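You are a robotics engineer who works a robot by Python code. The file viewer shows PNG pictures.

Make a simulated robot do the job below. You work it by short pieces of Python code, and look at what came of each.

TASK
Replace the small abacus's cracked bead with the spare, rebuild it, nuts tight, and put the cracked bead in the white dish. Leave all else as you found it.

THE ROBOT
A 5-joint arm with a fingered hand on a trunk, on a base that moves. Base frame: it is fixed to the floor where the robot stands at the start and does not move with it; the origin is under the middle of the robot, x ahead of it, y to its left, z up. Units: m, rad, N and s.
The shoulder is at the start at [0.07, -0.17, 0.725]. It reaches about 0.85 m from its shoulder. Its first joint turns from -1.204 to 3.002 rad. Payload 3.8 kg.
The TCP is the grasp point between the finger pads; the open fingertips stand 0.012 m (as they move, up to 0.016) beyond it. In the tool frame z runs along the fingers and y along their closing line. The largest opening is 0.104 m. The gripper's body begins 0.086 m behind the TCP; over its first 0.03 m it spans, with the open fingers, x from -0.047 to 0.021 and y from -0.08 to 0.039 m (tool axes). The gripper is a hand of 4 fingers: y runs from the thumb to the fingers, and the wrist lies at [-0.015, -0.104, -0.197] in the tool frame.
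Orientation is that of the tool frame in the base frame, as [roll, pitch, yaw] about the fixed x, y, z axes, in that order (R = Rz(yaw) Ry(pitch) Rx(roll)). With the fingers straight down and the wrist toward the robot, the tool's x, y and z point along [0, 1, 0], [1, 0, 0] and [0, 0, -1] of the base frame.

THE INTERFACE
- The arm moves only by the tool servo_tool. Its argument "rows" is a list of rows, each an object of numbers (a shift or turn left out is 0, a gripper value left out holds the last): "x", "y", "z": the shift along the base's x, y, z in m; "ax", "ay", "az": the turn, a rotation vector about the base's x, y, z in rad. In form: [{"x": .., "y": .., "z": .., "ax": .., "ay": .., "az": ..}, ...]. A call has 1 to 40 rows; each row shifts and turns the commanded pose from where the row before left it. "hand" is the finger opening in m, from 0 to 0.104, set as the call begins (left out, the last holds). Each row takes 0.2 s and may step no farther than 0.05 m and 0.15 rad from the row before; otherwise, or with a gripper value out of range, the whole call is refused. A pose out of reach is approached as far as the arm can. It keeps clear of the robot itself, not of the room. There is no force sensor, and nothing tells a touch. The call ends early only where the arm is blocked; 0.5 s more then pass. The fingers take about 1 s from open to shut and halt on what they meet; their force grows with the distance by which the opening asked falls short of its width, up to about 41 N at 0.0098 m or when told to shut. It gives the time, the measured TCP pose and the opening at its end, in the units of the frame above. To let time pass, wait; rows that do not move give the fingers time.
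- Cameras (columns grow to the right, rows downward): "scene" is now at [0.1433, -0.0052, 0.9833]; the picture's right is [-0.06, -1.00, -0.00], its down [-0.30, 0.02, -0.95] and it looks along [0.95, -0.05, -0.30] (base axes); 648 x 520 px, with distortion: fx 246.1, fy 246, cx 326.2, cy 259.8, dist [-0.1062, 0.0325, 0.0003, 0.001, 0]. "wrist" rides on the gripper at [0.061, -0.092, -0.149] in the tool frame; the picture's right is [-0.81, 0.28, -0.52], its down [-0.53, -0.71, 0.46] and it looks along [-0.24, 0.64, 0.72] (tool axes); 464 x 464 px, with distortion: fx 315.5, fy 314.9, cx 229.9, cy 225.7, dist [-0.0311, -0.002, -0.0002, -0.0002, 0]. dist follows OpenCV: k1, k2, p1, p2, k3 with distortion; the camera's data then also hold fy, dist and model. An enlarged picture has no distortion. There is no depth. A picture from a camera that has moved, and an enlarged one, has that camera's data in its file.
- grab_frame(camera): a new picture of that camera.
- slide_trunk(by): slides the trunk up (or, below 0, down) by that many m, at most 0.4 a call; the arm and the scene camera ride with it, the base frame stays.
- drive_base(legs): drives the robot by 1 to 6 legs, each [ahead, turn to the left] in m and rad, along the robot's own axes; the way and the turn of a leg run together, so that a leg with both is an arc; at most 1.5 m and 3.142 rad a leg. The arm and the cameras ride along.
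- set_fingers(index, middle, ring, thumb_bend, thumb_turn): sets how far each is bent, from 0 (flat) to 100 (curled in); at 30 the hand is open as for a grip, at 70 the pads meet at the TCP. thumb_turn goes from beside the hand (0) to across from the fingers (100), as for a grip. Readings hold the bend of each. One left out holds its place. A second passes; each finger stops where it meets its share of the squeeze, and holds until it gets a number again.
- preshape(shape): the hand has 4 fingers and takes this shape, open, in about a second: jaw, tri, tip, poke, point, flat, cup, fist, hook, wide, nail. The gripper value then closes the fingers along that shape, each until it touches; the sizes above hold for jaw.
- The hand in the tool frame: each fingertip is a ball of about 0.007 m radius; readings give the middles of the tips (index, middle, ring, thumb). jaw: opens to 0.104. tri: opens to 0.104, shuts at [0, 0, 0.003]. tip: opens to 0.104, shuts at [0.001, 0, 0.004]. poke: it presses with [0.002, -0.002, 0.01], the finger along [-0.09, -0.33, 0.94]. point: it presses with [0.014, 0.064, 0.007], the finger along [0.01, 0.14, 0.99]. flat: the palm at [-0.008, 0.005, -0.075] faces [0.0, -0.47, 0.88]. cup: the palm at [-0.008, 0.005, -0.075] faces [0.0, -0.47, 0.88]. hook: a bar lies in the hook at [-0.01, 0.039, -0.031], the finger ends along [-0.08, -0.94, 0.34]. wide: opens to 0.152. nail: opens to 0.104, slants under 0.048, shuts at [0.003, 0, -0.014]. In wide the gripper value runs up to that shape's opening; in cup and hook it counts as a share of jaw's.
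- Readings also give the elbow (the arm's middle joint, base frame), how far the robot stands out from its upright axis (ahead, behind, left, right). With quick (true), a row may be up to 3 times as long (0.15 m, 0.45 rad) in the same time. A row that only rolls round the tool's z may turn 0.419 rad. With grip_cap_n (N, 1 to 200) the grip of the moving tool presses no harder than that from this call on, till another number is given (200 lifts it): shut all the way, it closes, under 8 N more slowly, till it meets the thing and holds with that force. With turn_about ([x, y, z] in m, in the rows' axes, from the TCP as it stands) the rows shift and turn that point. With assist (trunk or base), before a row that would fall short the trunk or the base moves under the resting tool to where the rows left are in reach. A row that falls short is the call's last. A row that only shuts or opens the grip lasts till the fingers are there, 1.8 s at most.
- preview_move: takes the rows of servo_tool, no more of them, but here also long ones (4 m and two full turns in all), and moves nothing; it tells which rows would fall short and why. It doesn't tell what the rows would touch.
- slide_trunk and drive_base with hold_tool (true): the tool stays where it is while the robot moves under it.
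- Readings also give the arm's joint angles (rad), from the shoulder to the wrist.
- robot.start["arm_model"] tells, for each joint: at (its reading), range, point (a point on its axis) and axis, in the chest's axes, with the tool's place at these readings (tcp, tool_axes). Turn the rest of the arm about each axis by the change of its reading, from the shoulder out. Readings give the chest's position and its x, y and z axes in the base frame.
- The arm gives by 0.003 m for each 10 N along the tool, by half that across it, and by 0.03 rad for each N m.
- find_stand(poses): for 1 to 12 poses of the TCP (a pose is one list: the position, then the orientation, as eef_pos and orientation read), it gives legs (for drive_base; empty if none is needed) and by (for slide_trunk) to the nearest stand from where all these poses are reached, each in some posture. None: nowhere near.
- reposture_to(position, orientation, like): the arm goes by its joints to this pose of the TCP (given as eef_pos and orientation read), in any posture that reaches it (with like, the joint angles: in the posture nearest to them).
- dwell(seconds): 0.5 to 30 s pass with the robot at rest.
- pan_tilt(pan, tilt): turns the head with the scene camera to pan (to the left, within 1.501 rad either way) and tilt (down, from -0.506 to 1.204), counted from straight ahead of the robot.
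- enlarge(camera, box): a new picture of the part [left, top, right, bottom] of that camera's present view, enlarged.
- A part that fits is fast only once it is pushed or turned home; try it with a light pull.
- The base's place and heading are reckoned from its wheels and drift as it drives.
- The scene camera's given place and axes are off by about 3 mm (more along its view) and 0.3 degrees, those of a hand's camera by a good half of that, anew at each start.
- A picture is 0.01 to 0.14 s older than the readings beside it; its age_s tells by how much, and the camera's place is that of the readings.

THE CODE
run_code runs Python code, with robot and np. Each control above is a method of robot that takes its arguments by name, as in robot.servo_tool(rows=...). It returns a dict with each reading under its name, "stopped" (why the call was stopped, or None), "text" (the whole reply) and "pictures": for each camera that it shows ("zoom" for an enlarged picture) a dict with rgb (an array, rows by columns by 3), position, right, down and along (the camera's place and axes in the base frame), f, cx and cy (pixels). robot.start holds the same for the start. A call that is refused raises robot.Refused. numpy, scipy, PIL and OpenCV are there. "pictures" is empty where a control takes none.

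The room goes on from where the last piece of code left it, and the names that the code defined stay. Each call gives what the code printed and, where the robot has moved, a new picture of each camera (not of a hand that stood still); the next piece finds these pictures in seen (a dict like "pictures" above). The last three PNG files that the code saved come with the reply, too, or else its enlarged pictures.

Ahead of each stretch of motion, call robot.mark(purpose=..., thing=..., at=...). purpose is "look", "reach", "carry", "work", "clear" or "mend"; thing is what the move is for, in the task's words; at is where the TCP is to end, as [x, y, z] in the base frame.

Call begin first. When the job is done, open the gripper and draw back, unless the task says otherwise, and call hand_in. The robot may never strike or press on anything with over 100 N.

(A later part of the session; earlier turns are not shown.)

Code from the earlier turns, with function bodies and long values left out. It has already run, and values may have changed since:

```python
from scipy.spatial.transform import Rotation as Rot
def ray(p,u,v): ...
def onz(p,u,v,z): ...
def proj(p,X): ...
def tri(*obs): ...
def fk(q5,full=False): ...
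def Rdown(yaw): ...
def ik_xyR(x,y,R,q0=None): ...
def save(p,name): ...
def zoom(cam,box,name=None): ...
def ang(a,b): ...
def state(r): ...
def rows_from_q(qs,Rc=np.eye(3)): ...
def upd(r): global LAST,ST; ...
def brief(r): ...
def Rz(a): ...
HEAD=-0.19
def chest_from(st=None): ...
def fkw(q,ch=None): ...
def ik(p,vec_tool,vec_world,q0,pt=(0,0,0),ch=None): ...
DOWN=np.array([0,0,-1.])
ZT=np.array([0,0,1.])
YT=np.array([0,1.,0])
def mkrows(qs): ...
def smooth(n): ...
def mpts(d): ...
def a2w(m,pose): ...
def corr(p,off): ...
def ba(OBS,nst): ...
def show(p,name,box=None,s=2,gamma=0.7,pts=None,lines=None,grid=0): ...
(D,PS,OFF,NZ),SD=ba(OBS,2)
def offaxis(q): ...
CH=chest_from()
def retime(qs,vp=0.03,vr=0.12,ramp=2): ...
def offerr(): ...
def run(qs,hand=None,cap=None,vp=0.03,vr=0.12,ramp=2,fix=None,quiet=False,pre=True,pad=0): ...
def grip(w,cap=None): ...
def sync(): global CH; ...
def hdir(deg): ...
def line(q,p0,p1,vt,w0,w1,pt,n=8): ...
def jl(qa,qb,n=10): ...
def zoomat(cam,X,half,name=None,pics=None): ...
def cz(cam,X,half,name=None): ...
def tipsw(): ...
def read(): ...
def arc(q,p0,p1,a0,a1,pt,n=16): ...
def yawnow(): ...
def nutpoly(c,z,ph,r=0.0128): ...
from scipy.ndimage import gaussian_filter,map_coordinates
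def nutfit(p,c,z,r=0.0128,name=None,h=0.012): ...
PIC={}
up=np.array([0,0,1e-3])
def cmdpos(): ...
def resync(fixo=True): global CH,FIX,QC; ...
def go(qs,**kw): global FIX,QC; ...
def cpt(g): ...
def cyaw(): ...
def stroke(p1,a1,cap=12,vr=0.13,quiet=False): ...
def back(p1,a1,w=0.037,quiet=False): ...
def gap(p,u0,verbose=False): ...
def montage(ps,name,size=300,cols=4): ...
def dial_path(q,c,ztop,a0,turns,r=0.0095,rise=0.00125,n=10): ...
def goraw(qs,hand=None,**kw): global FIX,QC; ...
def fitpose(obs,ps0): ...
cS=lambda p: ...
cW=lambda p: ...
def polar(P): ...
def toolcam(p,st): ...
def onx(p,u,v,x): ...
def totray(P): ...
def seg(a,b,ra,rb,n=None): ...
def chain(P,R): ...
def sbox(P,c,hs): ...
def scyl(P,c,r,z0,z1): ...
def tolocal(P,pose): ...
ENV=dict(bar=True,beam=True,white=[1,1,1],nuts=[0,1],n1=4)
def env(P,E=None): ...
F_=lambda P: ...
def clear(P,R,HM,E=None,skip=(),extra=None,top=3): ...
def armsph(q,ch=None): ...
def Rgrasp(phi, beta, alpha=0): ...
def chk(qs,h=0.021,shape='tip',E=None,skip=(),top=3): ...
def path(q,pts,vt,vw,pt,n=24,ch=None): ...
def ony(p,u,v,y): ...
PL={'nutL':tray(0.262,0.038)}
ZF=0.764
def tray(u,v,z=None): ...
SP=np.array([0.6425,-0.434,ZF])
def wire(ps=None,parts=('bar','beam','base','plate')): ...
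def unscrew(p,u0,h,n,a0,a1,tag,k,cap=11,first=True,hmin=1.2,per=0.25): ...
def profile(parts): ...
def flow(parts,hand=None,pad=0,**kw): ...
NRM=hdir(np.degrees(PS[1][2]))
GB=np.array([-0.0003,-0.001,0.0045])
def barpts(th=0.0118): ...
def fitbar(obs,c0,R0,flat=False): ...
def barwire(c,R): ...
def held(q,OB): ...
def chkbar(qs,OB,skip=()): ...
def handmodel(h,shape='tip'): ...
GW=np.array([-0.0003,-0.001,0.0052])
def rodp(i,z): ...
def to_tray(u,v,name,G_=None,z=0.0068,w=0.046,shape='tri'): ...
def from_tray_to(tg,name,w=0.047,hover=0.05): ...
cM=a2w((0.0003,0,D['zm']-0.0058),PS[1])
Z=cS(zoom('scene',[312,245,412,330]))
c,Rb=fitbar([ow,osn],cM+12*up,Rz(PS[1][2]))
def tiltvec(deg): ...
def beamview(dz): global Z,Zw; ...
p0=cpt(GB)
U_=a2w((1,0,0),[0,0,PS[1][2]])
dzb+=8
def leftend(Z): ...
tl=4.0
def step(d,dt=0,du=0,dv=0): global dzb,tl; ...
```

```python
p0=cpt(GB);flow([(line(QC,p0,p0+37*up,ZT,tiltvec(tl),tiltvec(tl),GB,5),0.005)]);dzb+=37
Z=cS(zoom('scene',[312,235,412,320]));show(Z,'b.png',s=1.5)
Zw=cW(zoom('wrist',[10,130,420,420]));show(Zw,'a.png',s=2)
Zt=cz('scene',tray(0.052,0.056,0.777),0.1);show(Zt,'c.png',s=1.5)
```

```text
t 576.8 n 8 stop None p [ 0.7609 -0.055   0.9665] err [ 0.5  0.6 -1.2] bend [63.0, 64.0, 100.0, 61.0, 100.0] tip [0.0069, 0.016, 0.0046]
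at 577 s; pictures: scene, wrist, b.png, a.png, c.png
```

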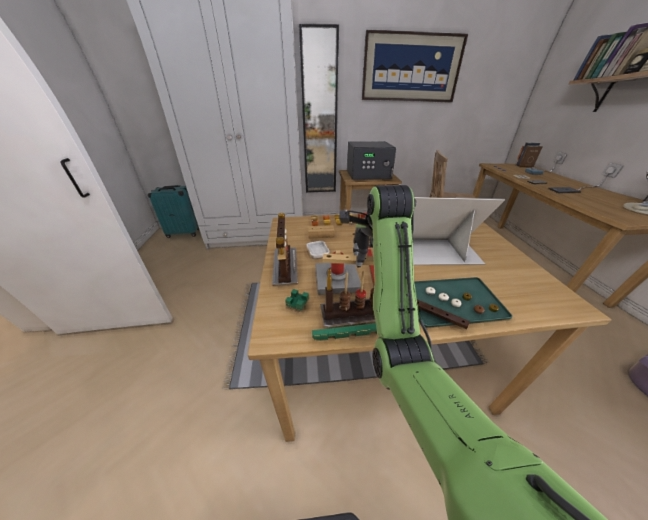

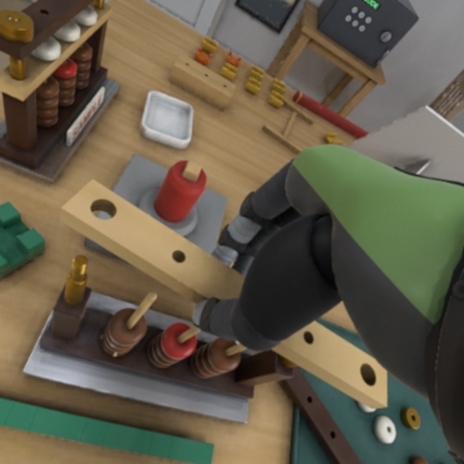

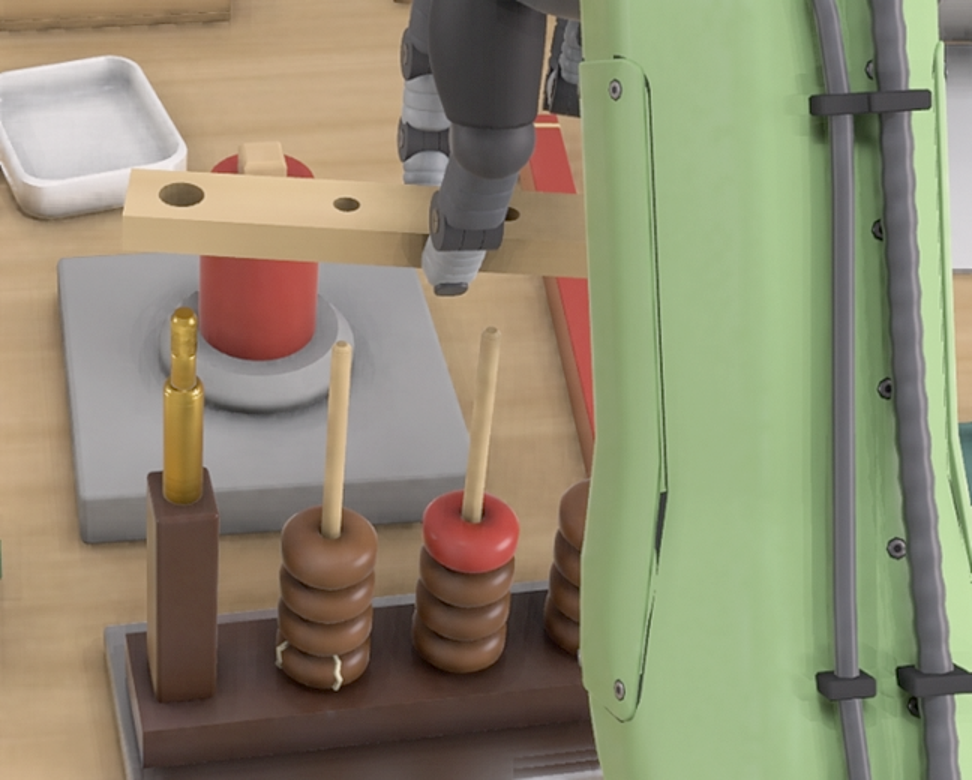

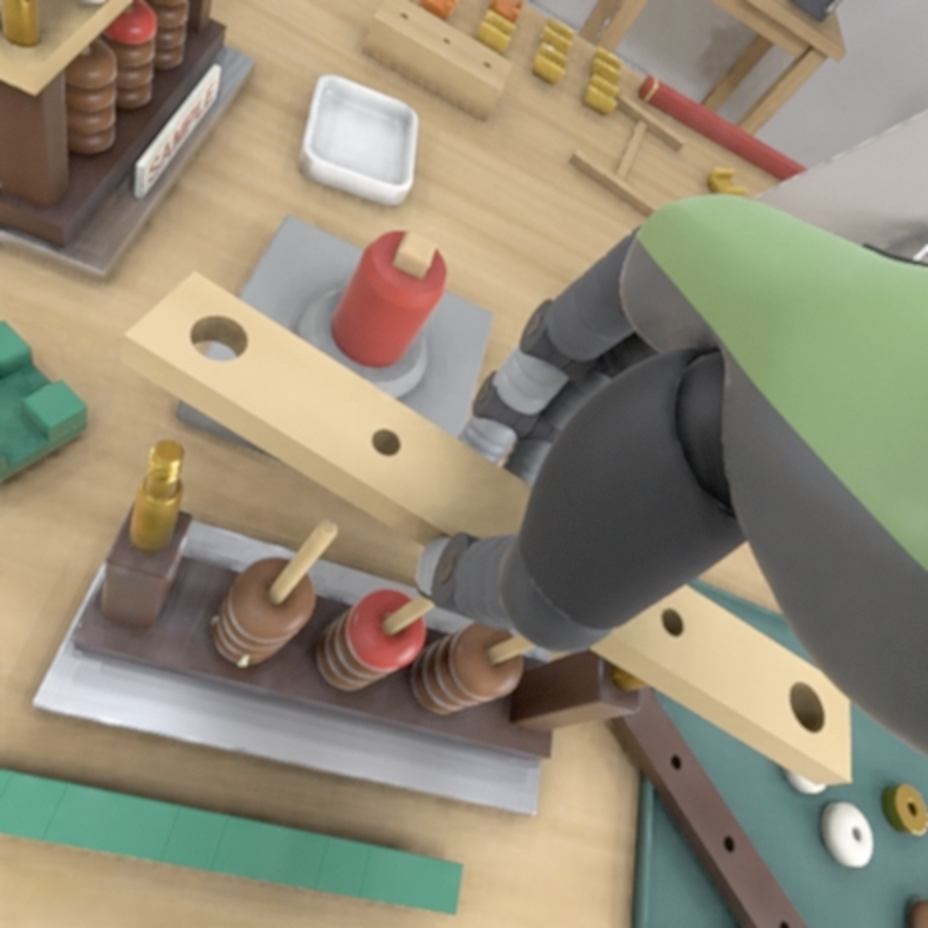

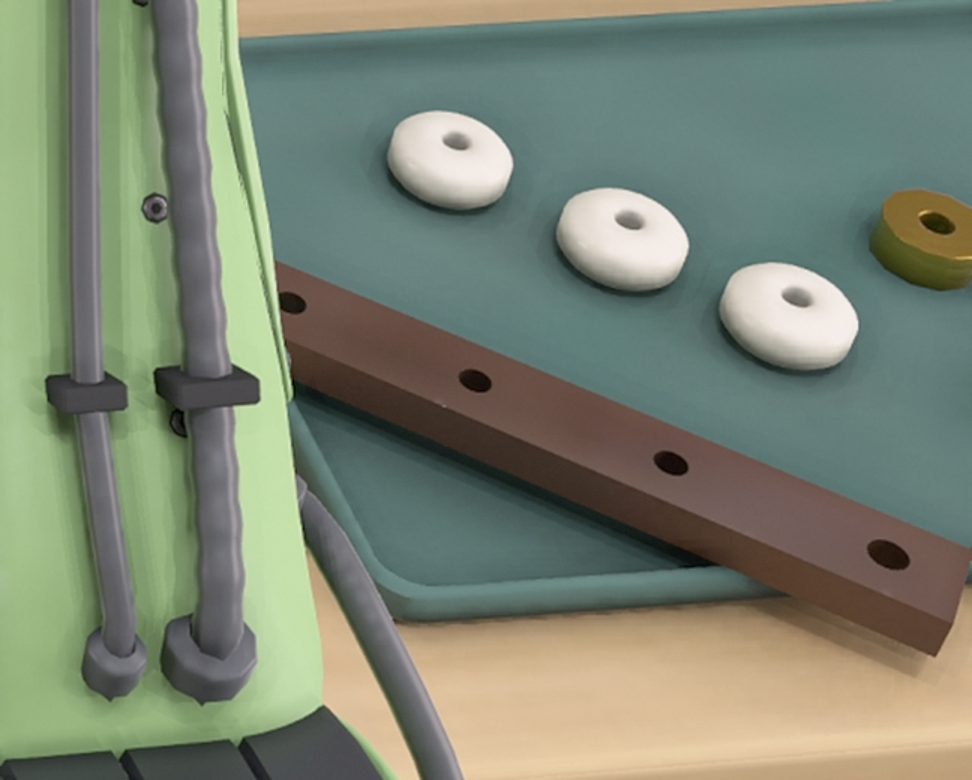

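```python
ow=(Zw,2,dict(HL=(219,338),H1=(386,442),H3=(672,622),HR=(807,707),BL=(195,271),FL=(127,337),FLb=(121,361),FR=(851,781),BR=(850,701),FRb=(824,786)))
osn=(Z,1.5,dict(HL=(181,194),H1=(346,204),BL=(131,169),FL=(123,215),FLb=(123,251)))
c,Rb=fitbar([ow],cM+88*up,Rz(PS[1][2]));c,Rb=fitbar([ow,osn],cM+88*up,Rz(PS[1][2]))
P0,R0=fkw(QC);BEAM=dict(c=R0.T@(c-P0),R=R0.T@Rb);print(BEAM['c'],Rot.from_matrix(Rdown(0)@BEAM['R']).as_euler('xyz',degrees=True))
cT,RT=fitbar([(Zt,1.5,dict(H1=(291,302),H2=(475,380),H3=(671,463),HR=(888,554),FR=(950,624),FRb=(934,656),BR=(969,548)))],tray(0.052,0.056,0.776),Rz(-0.94),flat=0.776);print(totray(cT))
ENV['beam']=False
AB=BEAM['R'][:,2];tg=cT+[0,0,0.012]
q,e=ik(tg,AB,ZT,[0.6,0.4,1.4,-1.5,0.5],BEAM['c']);c,Rb=held(q,BEAM);print(q,e,'yaw',np.degrees(np.arctan2(Rb[1,0],Rb[0,0])),chk([q],shape='tri',skip=('table',)),Rot.from_matrix(fkw(q)[1]@Rdown(0).T).as_euler('xyz',degrees=True))
for n,uv in dict(w1=(456,141),w2=(629,220),w3=(797,296)).items(): P=onz(Zt,uv[0]/1.5,uv[1]/1.5,ZF+0.015);print(n,P,totray(P),P-PL[n])
```

```text
bar c [ 0.7531 -0.0665  0.9627] rpy deg [  0.1    3.67 -22.3 ] res [ 0.2  0.1 -0.2  0.1  0.1  0.3  0.5  0.7 -0.1  0.8 -0.2 -1.   0.4  0.1  0.9  0.8  0.2 -2.7 -1.7  0.8]
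bar c [ 0.7534 -0.0658  0.9631] rpy deg [ -0.21   2.92 -22.56] res [-0.4 -0.6 -0.8 -0.5 -0.3  0.   0.5  0.6 -0.6  0.  -0.8 -1.6 -0.1 -0.6  0.8  1.   0.6 -2.7 -1.8  0.8  1.1  0.7  1.   0.4  1.3  0.6  0.7  0.3  0.8
 -0.1]
[-0.0122 -0.0035  0.0037] [-5.0608  1.7104 -5.2916]
bar c [ 0.6879 -0.2818  0.776 ] rpy deg [  0.    -0.   -52.17] res [ 0.   0.1 -0.   0.  -0.4 -0.1 -0.5  0.   0.3 -0.6 -0.1 -0.2  0.7  0.7  0.   0.  -0. ]
[0.0496 0.0564]
[ 0.6098  0.4019  1.4829 -1.5152  0.6639] 1.7717290977220273e-14 yaw -60.16426537317525 [(35.6, 'cam', 'postR', 0), (62.8, 'cam', 'rod3', 0), (80.4, 'thumb', 'plate', 0)] [  4.885   -2.1629 -55.0406]
w1 [ 0.7665 -0.3345  0.779 ] [0.0862 0.1437] [0.002  0.0014 0.0082]
w2 [ 0.727 -0.359  0.779] [0.1178 0.1097] [-0.0021  0.0016  0.0082]
w3 [ 0.6912 -0.3816  0.779 ] [0.1469 0.0789] [-0.0009  0.0013  0.0082]
at 577 s; pictures: none, as the robot has not moved
```

```python
AB2=Rot.from_rotvec(np.radians(-2)*YT).as_matrix()@AB
for ab in (AB2,Rot.from_rotvec(np.radians(2)*YT).as_matrix()@AB):
    q,e=ik(tg,ab,ZT,[0.6,0.4,1.4,-1.5,0.5],BEAM['c']);c,Rb=held(q,BEAM);yw=np.degrees(np.arctan2(Rb[1,0],Rb[0,0]));print(yw)
    if yw>-60: AB2=ab
p0=cpt(BEAM['c'])
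q2=path(QC,[p0,p0+[-0.014,-0.11,0.003],[0.696,-0.272,0.955],tg+[0,0,0.09],tg+[0,0,0.010]],AB2,ZT,BEAM['c'],n=30)
print(chk(q2,shape='tri',skip=('table',)),chkbar(q2,BEAM))
robot.mark(purpose='carry',thing='beam',at=list(map(float,fkw(q2[-1])[0]-[0,0,0.01])))
assert chkbar(q2,BEAM)[0][0]>7 and chk(q2,shape='tri',skip=('table',))[0][0]>12
flow([(q2,0.03)])
Z=cz('scene',tg,0.12);Zw=cW(zoom('wrist',[0,100,420,464]))
cb,Rb=held(QC,BEAM)
show(Z,'b.png',s=1.5,lines=[proj(Z,l) for l in barwire(cb,Rb)]);show(Zw,'a.png',s=2,lines=[proj(Zw,l) for l in barwire(cb,Rb)+barwire(cT,RT)])
```

```text
-62.76282530789035
-57.45730833937158
[(17.9, 'thumb', 'postR', 8), (35.9, 'thumb', 'rod2', 0), (36.1, 'thumb', 'rod3', 4)] [(np.float64(18.0), 'postR', 9), (np.float64(21.3), 'postL', 0), (np.float64(28.4), 'table', 29), (np.float64(34.8), 'rod2', 0)]
t 580.9 n 16 stop None p [ 0.6996 -0.2774  0.8019] err [ 0.2 -0.2 -0.5] bend [64.0, 63.0, 100.0, 60.0, 100.0] tip [0.0086, 0.0152, 0.0045]
at 581 s; pictures: scene, wrist, b.png, a.png
```

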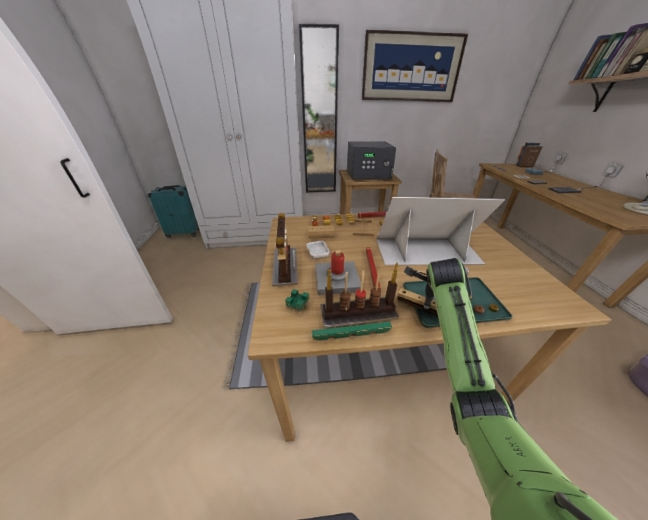

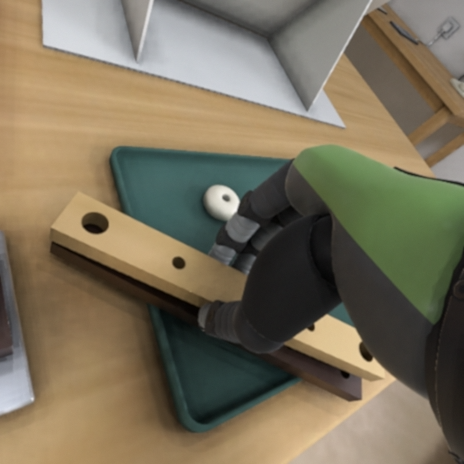

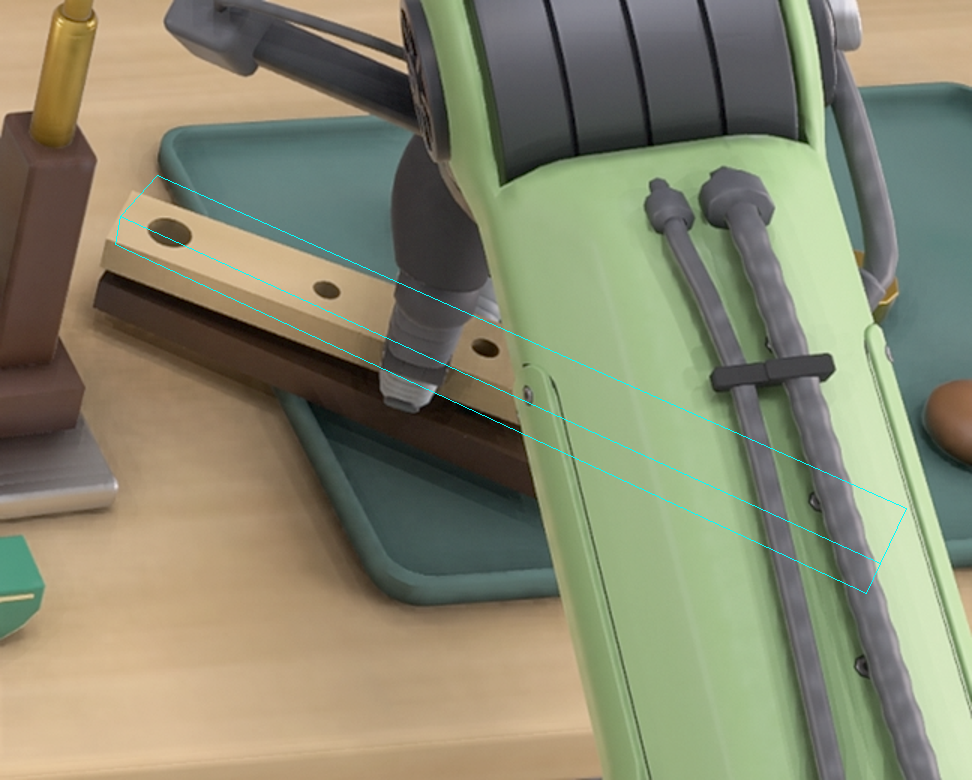

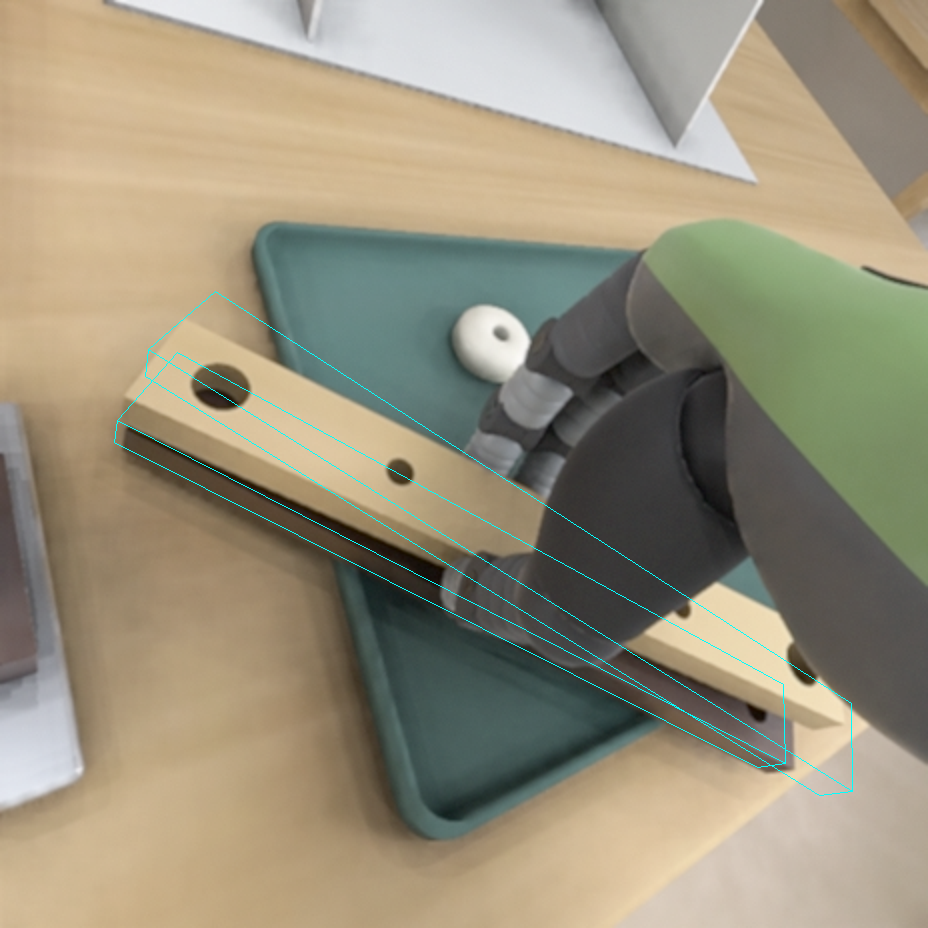

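```python
ow=(Zw,2,dict(HL=(220,386),H1=(400,471),BL=(186,320),FL=(126,393),FLb=(126,424),FR=(843,722),FRb=(806,729)))
osn=(Z,1.5,dict(HL=(169,232),H1=(326,290),H2=(485,348),BL=(134,192),FL=(106,238),FLb=(102,266)))
c,Rb=fitbar([ow,osn],cb,Rb);P0,R0=fkw(QC);BEAM=dict(c=R0.T@(c-P0),R=R0.T@Rb);print(BEAM['c'],Rot.from_matrix(Rdown(0)@BEAM['R']).as_euler('xyz',degrees=True))
AB=BEAM['R'][:,2];tg=cT+[0,0,0.0115]
qs=line(QC,c,tg,AB,Rb[:,2],ZT,BEAM['c'],4);c2,R2=held(qs[-1],BEAM);print(np.degrees(np.arctan2(R2[1,0],R2[0,0])))
flow([(qs,0.003)])
Zw=cW(zoom('wrist',[0,100,420,464]));show(Zw,'a.png',s=2,lines=[proj(Zw,l) for l in barwire(cT,RT)])
```

```text
bar c [ 0.6899 -0.2849  0.796 ] rpy deg [ -0.64  -0.65 -48.98] res [-0.8 -0.8 -1.6 -0.7 -1.5 -0.9 -1.2 -0.5 -2.  -2.2 -0.9  0.3  1.3 -0.3  1.7  1.   1.4  0.7  1.1  0.5  1.1  0.6  1.6  0.8  0.9  0.8]
[-0.0125  0.0001  0.0058] [-3.3839  1.6859  3.4281]
-50.01605255214603
t 582.0 n 4 stop None p [ 0.6975 -0.2732  0.7933] err [ 0.   1.2 -0.7] bend [64.0, 63.0, 100.0, 60.0, 100.0] tip [0.0086, 0.0152, 0.0045]
at 582 s; pictures: scene, wrist, a.png
```

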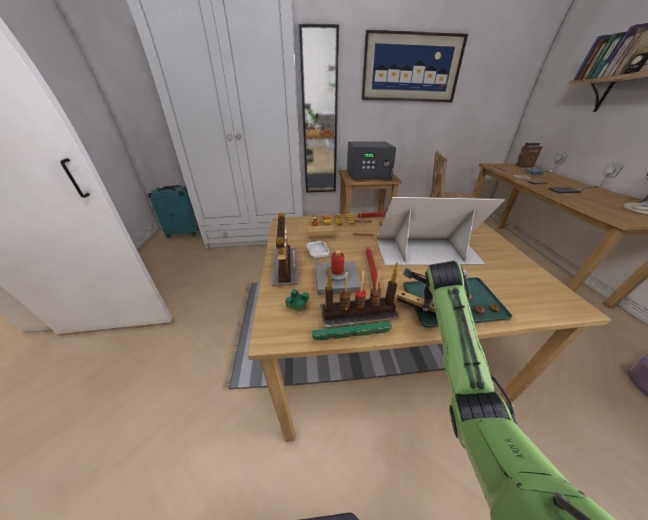

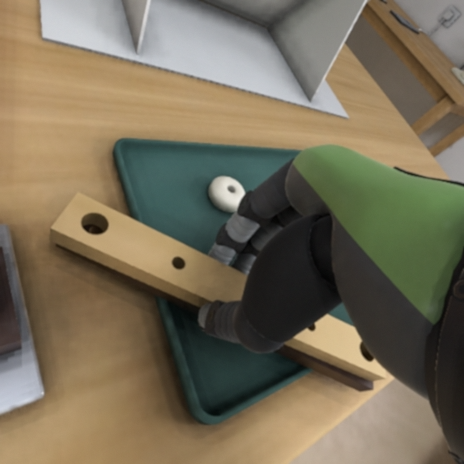

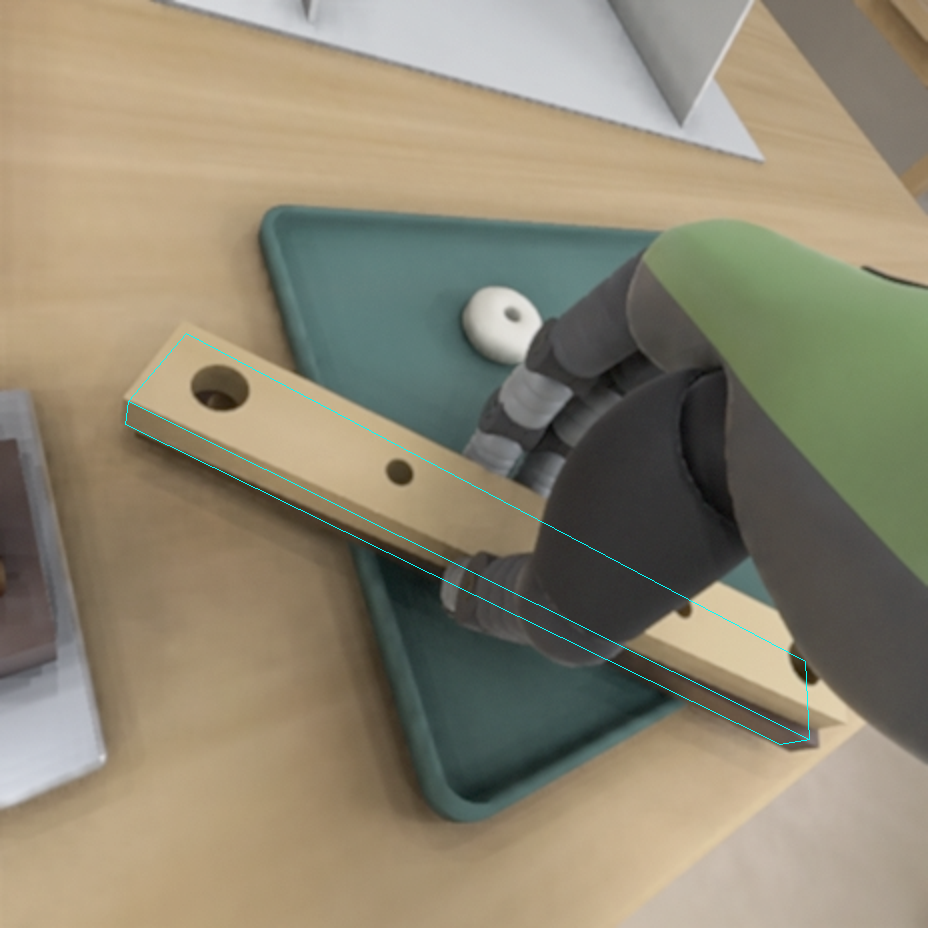

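```python
robot.mark(purpose='clear',thing='beam',at=list(map(float,fkw(QC)[0]+[0,0,0.1])))
p0=cpt(GB);go(line(QC,p0,p0-1.0*up,AB,ZT,ZT,GB,2),vp=0.002,ramp=0);grip(0.044)
PL['beam']=tg.copy();PL['bar']=cT.copy()
for i in (0,3):
    E=dict(bar=False,beam=False,white=[0,0,0],nuts=[0,0],n1=i);c=a2w((-D['Lr'],0,0.788+0.0155*(i+0.5)+0.001),PS[1])
    for short in (0.005,0.007):
        HM=handmodel(np.sqrt(0.0215**2-short**2)+0.0015);print('bead',i,'short',short)
        for beta in (45,52,58,64):
            s=''
            for phi in (80,83,86,89):
                R=Rgrasp(phi,beta);hd=R[:,2].copy();hd[2]=0;hd/=np.linalg.norm(hd);P=c-hd*short-R@np.array([0,0,0.005])
                cl=clear(P,R,HM,E,skip=('stack1','base'),top=2);s+=f' {phi}: '+','.join(f'{a} {b[:3]}-{c_}' for a,b,c_ in cl)+' |'
            print(beta,s)
```

```text
t 583.3 n 1 stop None p [ 0.6969 -0.2738  0.793 ] err mm [-0.6  0.6  0. ] rad [ 0.002 -0.002 -0.003] op 0.0181 bend [64.0, 63.0, 100.0, 60.0, 100.0]
t 584.7 grip 0.044 stop None p [ 0.6961 -0.2737  0.7926] op 0.0443 bend [53.0, 53.0, 96.0, 53.0, 100.0] tips [0.0091, 0.0287, 0.0038] [-0.0001, -0.0305, 0.0031]
bead 0 short 0.005
45  80: -2.9 ind-postL,2.8 thu-stack2 | 83: -1.3 ind-postL,1.5 thu-stack2 | 86: 0.2 thu-stack2,0.4 ind-postL | 89: -1.2 thu-stack2,2.3 ind-postL |
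52  80: -2.4 ind-postL,2.9 thu-stack2 | 83: -0.7 ind-postL,1.9 thu-stack2 | 86: 0.6 thu-stack2,1.2 ind-postL | 89: -0.7 thu-stack2,2.9 ind-postL |
58  80: -2.0 ind-postL,3.1 thu-stack2 | 83: -0.2 ind-postL,2.0 thu-stack2 | 86: 0.9 thu-stack2,1.7 ind-postL | 89: -0.4 thu-stack2,3.2 ind-postL |
64  80: -1.7 ind-postL,3.1 thu-stack2 | 83: 0.2 ind-postL,2.1 thu-stack2 | 86: 1.1 thu-stack2,1.9 ind-postL | 89: -0.2 thu-stack2,3.4 ind-postL |
bead 0 short 0.007
45  80: -1.5 ind-postL,4.4 thu-stack2 | 83: 0.3 ind-postL,3.2 thu-stack2 | 86: 1.9 thu-stack2,2.2 ind-postL | 89: 0.4 thu-stack2,4.0 ind-postL |
52  80: -0.9 ind-postL,4.6 thu-stack2 | 83: 1.1 ind-postL,3.5 thu-stack2 | 86: 2.3 thu-stack2,2.8 ind-postL | 89: 0.9 thu-stack2,4.4 ind-postL |
58  80: -0.3 ind-postL,4.6 thu-stack2 | 83: 1.6 ind-postL,3.6 thu-stack2 | 86: 2.5 thu-stack2,3.1 ind-postL | 89: 1.2 thu-stack2,4.8 ind-postL |
64  80: 0.1 ind-postL,4.6 thu-stack2 | 83: 1.7 ind-postL,3.7 thu-stack2 | 86: 2.6 thu-stack2,3.4 ind-postL | 89: 1.4 thu-stack2,5.0 ind-postL |
bead 3 short 0.005
45  80: -2.9 ind-postL,2.8 thu-stack2 | 83: -1.3 ind-postL,1.7 thu-stack2 | 86: 0.4 ind-postL,0.7 thu-stack2 | 89: -0.4 thu-stack2,2.3 ind-postL |
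52  80: -2.4 ind-postL,3.0 thu-stack2 | 83: -0.7 ind-postL,1.9 thu-stack2 | 86: 0.9 thu-stack2,1.2 ind-postL | 89: -0.3 thu-stack2,2.9 ind-postL |
58  80: -2.0 ind-postL,3.1 thu-stack2 | 83: -0.2 ind-postL,2.0 thu-stack2 | 86: 1.0 thu-stack2,1.7 ind-postL | 89: -0.2 thu-stack2,3.2 ind-postL |
64  80: -1.7 ind-postL,3.1 thu-stack2 | 83: 0.2 ind-postL,2.1 thu-stack2 | 86: 1.1 thu-stack2,1.9 ind-postL | 89: -0.1 thu-stack2,3.4 ind-postL |
bead 3 short 0.007
45  80: -1.5 ind-postL,4.5 thu-stack2 | 83: 0.3 ind-postL,3.3 thu-stack2 | 86: 2.2 ind-postL,2.2 thu-stack2 | 89: 1.1 thu-stack2,4.0 ind-postL |
52  80: -0.9 ind-postL,4.6 thu-stack2 | 83: 1.1 ind-postL,3.5 thu-stack2 | 86: 2.4 thu-stack2,2.8 ind-postL | 89: 1.2 thu-stack2,4.4 ind-postL |
58  80: -0.3 ind-postL,4.6 thu-stack2 | 83: 1.6 ind-postL,3.6 thu-stack2 | 86: 2.5 thu-stack2,3.1 ind-postL | 89: 1.4 thu-stack2,4.8 ind-postL |
64  80: 0.1 ind-postL,4.6 thu-stack2 | 83: 1.7 ind-postL,3.7 thu-stack2 | 86: 2.6 thu-stack2,3.4 ind-postL | 89: 1.5 thu-stack2,5.0 ind-postL |
at 585 s; pictures: scene, wrist
```

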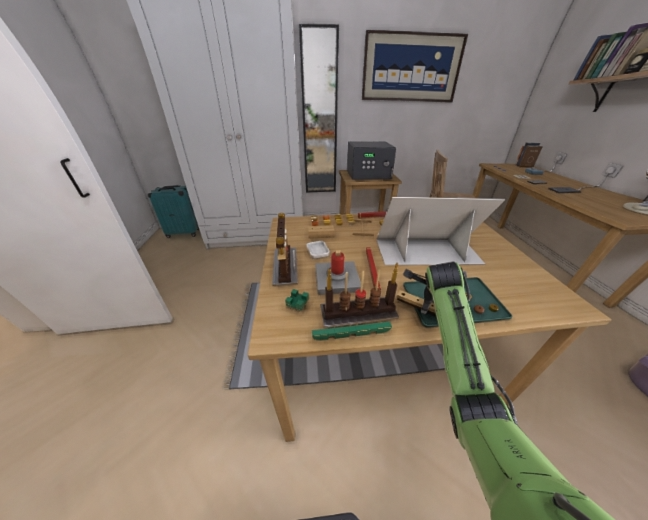

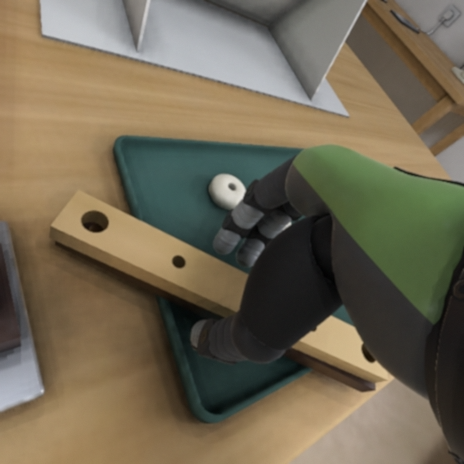

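```python
STAND1=dict(CH=CH.copy(),HEAD=HEAD,PS=PS[1].copy(),base=LAST['robot x, y, heading'])
RJ=Rgrasp(86,52);a_=RJ@np.array([0,0.6019,0.7986]);h2=np.arctan2(a_[1],a_[0]);print('heading',h2,np.degrees(h2))
GJ=np.array([0.0005,-0.001,0.0045])
def bead_target(i,short=0.006,dz=0.001):
    hd=Rgrasp(86,52)[:,2].copy();hd[2]=0;hd/=np.linalg.norm(hd);return rodp(0,0.788+0.0155*(i+0.5)+dz)-hd*short
Pj=bead_target(0)-RJ@GJ;Wr=Pj+RJ@np.array([-0.015,-0.104,-0.197]);sh2=Wr[:2]-0.45*hdir(np.degrees(h2))[:2];ch2=sh2-(Rz(h2)@np.array([0.07,-0.1695,0]))[:2];print('wrist',Wr,'shoulder',sh2,'chest',ch2,F_(np.r_[ch2,0]))
H_old,CH_old=HEAD,CH.copy();HEAD=h2;CH=np.r_[ch2,CH_old[2]]
AJ=RJ.T@DOWN
q=np.array([0.7,0,1.4,-1.0,-1.2])
for z in (0.797,0.843,0.90,0.95,1.0):
    p=bead_target(0);p[2]=z;q,e=ik(p,AJ,DOWN,q,GJ);R=fkw(q)[1];print(z,q,round(e,5),np.degrees(np.arctan2(R[1,1],R[0,1])-PS[1][2]).round(1))
    if z==0.797: qJ=q.copy()
for u,v in ((0.14,0.165),(0.185,0.158),(0.235,0.155),(0.262,0.105)):
    q_,e=ik(tray(u,v,ZF+0.009),AJ,DOWN,[0.7,0.8,1.4,-1.0,-0.5],GJ);R=fkw(q_)[1];print((u,v),q_,round(e,5),'lean az',np.degrees(np.arctan2(R[1,2],R[0,2])).round(),chk([q_],skip=('table',),top=2))
    q_,e=ik(tray(u,v,ZF+0.007),ZT,DOWN,[0.7,0.8,1.4,-1.0,0.5],GW);R=fkw(q_)[1];print('   upright',q_,round(e,5),'yaw',np.degrees(np.arctan2(R[1,1],R[0,1])).round(),chk([q_],shape='tri',skip=('table',),top=2))
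q_,e=ik(SP+[0,0,0.007],ZT,DOWN,[0.7,0.8,1.4,-1.0,0.5],GW);R=fkw(q_)[1];print('spare upright',q_,round(e,5),'yaw',np.degrees(np.arctan2(R[1,1],R[0,1])).round())
q_,e=ik(rodp(0,0.95),ZT,DOWN,[1,0,1.4,-1.8,0],GW);print('thread',q_,e)
p=bead_target(0)-0.07*NRM;p[2]=0.985;qtrav,e=ik(p,AJ,DOWN,q,GJ);print('travel',qtrav,e)
HEAD,CH=H_old,CH_old
print(fkw(qtrav)[0])
```

```text
heading 0.5430901082334771 31.116771097081322
wrist [ 0.5906 -0.0875  0.933 ] shoulder [ 0.2053 -0.3201] chest [ 0.0578 -0.2112] [ 0.2802 -0.6635  0.    ]
0.797 [ 0.498   0.0004  1.5869 -1.0281 -1.1308] 0.0 86.0
0.843 [ 0.5605  0.0004  1.6574 -1.1612 -1.1308] 0.0 86.0
0.9 [ 0.658   0.0004  1.7139 -1.3152 -1.1308] 0.0 86.0
0.95 [ 0.7591  0.0004  1.7358 -1.4382 -1.1308] 0.0 86.0
1.0 [ 0.8718  0.0004  1.7319 -1.547  -1.1309] 0.0 86.0
(0.14, 0.165) [ 0.0839  0.7854  1.7667 -1.0799 -0.1884] 0.0 lean az -52.0 [(106.6, 'index', 'easel', 0), (132.1, 'palm', 'plate', 0)]
   upright [ 0.508   0.676   1.4259 -1.7408  1.1397] 0.0 yaw -50.0 [(81.5, 'index', 'easel', 0), (84.9, 'cam', 'postR', 0)]
(0.185, 0.158) [-0.019   0.9032  1.7973 -1.1133 -0.0074] 0.0 lean az -57.0 [(111.9, 'index', 'easel', 0), (171.7, 'palm', 'plate', 0)]
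   upright [ 0.4977  0.7308  1.3869 -1.8504  1.3452] 0.0 yaw -66.0 [(94.9, 'index', 'easel', 0), (130.4, 'cam', 'postR', 0)]
(0.235, 0.155) [-0.0986  1.0071  1.7859 -1.1738  0.1783] 0.0 lean az -65.0 [(111.0, 'index', 'easel', 0), (207.9, 'cam', 'plate', 0)]
   upright [ 0.5413  0.7783  1.2471 -1.9499  1.5728] 0.0 yaw -86.0 [(75.1, 'cam', 'easel', 0), (171.2, 'wrist', 'postR', 0)]
(0.262, 0.105) [-0.3206  1.1604  1.9537 -1.3189  0.4731] 0.0 lean az -71.0 [(156.7, 'index', 'easel', 0), (233.1, 'cam', 'plate', 0)]
   upright [ 0.3565  0.8172  1.4488 -2.0071  1.5987] 0.02963 yaw -83.0 [(117.3, 'cam', 'easel', 0), (168.9, 'wrist', 'postR', 0)]
spare upright [ 0.0721  0.7962  1.9519 -2.0071  1.5021] 0.03552 yaw -58.0
thread [ 1.073   0.0792  1.3034 -1.733   0.0629] 2.433821861064572e-16
travel [ 0.7431 -0.0985  1.9768 -1.6671 -1.2144] 7.523652880103103e-16
[ 0.7521 -0.0557  0.9882]
at 585 s; pictures: none, as the robot has not moved
```

```python
resync()
p0=cpt(GB);q1=line(QC,p0,p0+25*up,ZT,fkw(QC)[1][:,2],fkw(QC)[1][:,2],GB,3)
q2=path(q1[-1],[p0+25*up,p0+[0.003,-0.003,0.1],[0.705,-0.285,0.988]],ZT,DOWN,GB,n=12);print(q2[-1],chk(q1+q2,h=0.03,shape='tri',skip=('table',)))
robot.mark(purpose='clear',thing='beam',at=list(map(float,fkw(q2[-1])[0])))
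flow([(q1,0.012),(q2,0.035)])
PIC['stack']=cz('scene',tray(0.052,0.056,0.777),0.1,'a.png')
robot.mark(purpose='reach',thing='brown beads',at=[0.80,-0.22,0.992])
r=upd(robot.drive_base(legs=[[0,1.545],[-0.435,0],[0,-0.815]]));brief(r);print(r['robot x, y, heading'],r['chest axes'])
r=upd(robot.pan_tilt(pan=-0.5,tilt=0.62))
```

```text
resync cmd-read mm [ 1.6 -0.8 -0.1] CH [0.1504 0.2136 1.104 ] fix None
[ 1.0658  0.4154  1.4217 -1.9051  0.3304] [(37.2, 'cam', 'postR', 0), (64.0, 'cam', 'rod3', 0), (75.5, 'thumb', 'plate', 0)]
t 587.1 n 10 stop None p [ 0.7058 -0.2848  0.9922] err [-0.1  0.7 -0.3] bend [53.0, 53.0, 95.0, 53.0, 100.0] tip [0.0091, 0.0287, 0.0038]
t 597.3 stopped stopped in leg 2: the robot was blocked (the scanner: something stands in the base's way); the commanded pose is now the measured one p [0.6027, 0.4571, 0.9921] o [3.141, 0.0, 2.274] q [ 1.066  0.414  1.421 -1.904  0.326] op 0.0446 bend [53.0, 53.0, 95.0, 53.0, 100.0] chest [0.0788, -0.0757, 1.104]
[0.0783, -0.0753, 1.333] [[0.2344, 0.9722, -0.0001], [-0.9722, 0.2344, 0.0002], [0.0002, 0.0, 1.0]]
at 599 s; pictures: scene, wrist, a.png
```

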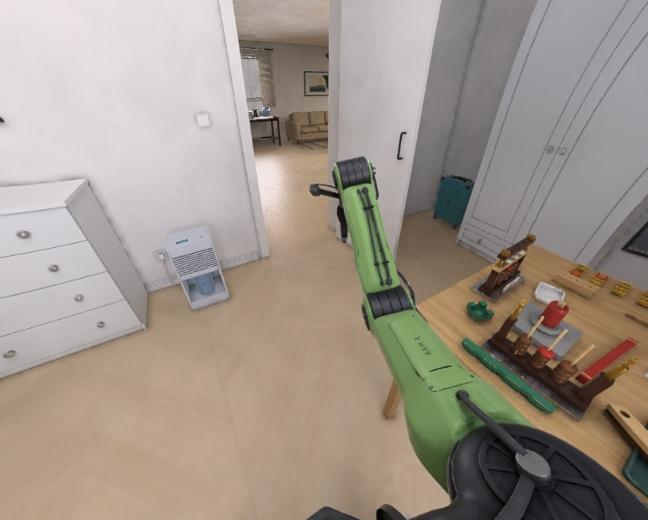

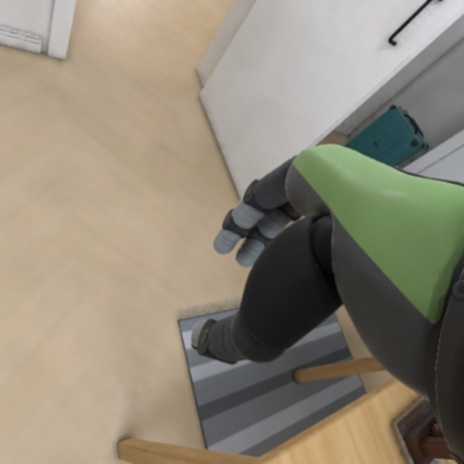

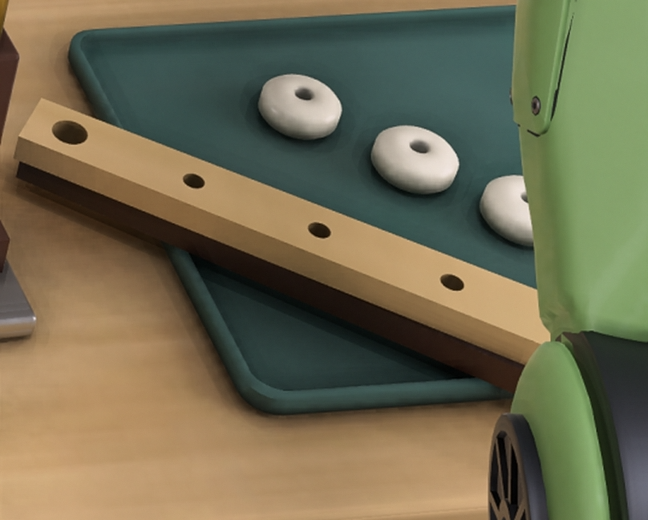

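```python
print(LAST['text'])
robot.mark(purpose='look',thing='floor behind the base',at=list(map(float,ST['p'])))
r=upd(robot.pan_tilt(pan=-1.5,tilt=1.15))
```

```text
time: 598.6
eef_pos: [0.6027, 0.457, 0.9921]
orientation: [3.141, 0.0, 2.274]
opening: 0.0446
shape: tri
bend: [53.0, 53.0, 95.0, 53.0, 100.0]
fingertips: [[0.0091, 0.0287, 0.0038], [-0.0092, 0.0303, 0.0035], [-0.0251, -0.0068, -0.0558], [-0.0001, -0.0305, 0.0031]]
joint angles: [1.066, 0.414, 0.0, 1.421, 0.0, -1.904, 0.326]
elbow: [0.4581, 0.1963, 0.9818]
trunk travel left (down, up): [-0.556, 0.384]
robot x, y, heading: [0.0783, -0.0753, 1.333]
stands out: [0.694, 0.272, 0.309, 0.441]
chest position: [0.0788, -0.0757, 1.104]
chest axes: [[0.2343, 0.9722, -0.0001], [-0.9722, 0.2343, 0.0002], [0.0002, 0.0, 1.0]]
head pan, tilt: [-0.497, 0.62]
at 600 s; pictures: scene, wrist
```

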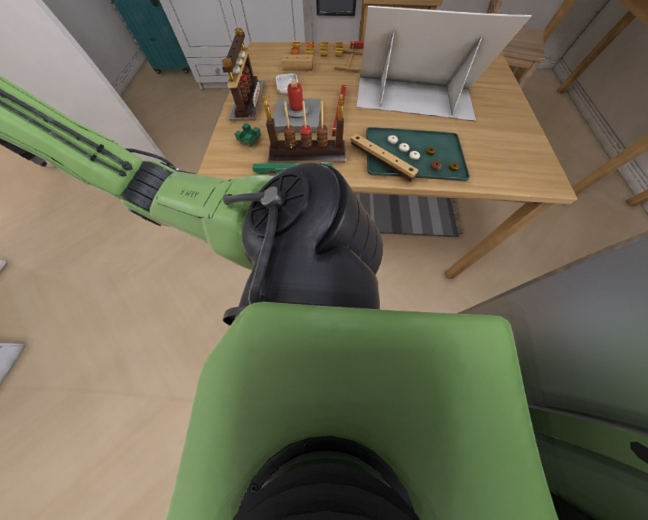

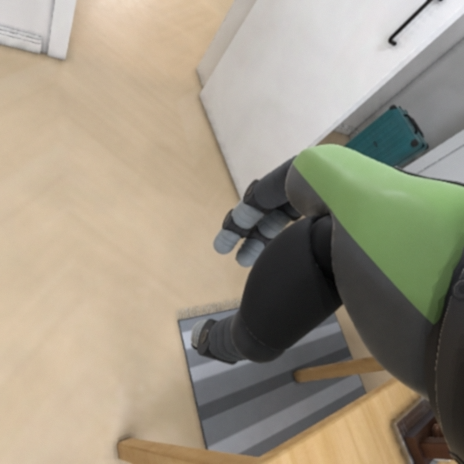

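```python
import inspect
print({k:v for k,v in ST.items() if k not in ('text','pictures')} if isinstance(ST,dict) else ST)
p=seen['scene']
print({k:(v if k!='rgb' else v.shape) for k,v in p.items()})
show(p,'s.png',None,2)
```

```text
{'p': array([0.6027, 0.457 , 0.9922]), 'R': array([[-0.6467,  0.7628,  0.0005],
       [ 0.7628,  0.6467,  0.0004],
       [ 0.    ,  0.0006, -1.    ]]), 'q': array([ 1.066,  0.414,  1.421, -1.904,  0.326]), 'c': array([ 0.0788, -0.0757,  1.104 ]), 'Rc': array([[ 0.2343, -0.9722,  0.0002],
       [ 0.9722,  0.2343,  0.    ],
       [-0.0001,  0.0002,  1.    ]])}
{'position': array([ 0.1499, -0.0367,  1.2932]), 'right': array([-0.1658, -0.9862,  0.    ]), 'down': array([-0.9006,  0.1514, -0.4075]), 'along': array([ 0.4019, -0.0676, -0.9132]), 'f': 246.1, 'cx': 326.2, 'cy': 259.8, 'fy': 246.0, 'dist': array([-0.1062,  0.0325,  0.0003,  0.001 ,  0.    ]), 'model': 'radial', 'age_s': 0.029, 'rgb': (520, 648, 3)}
at 600 s; pictures: s.png
```

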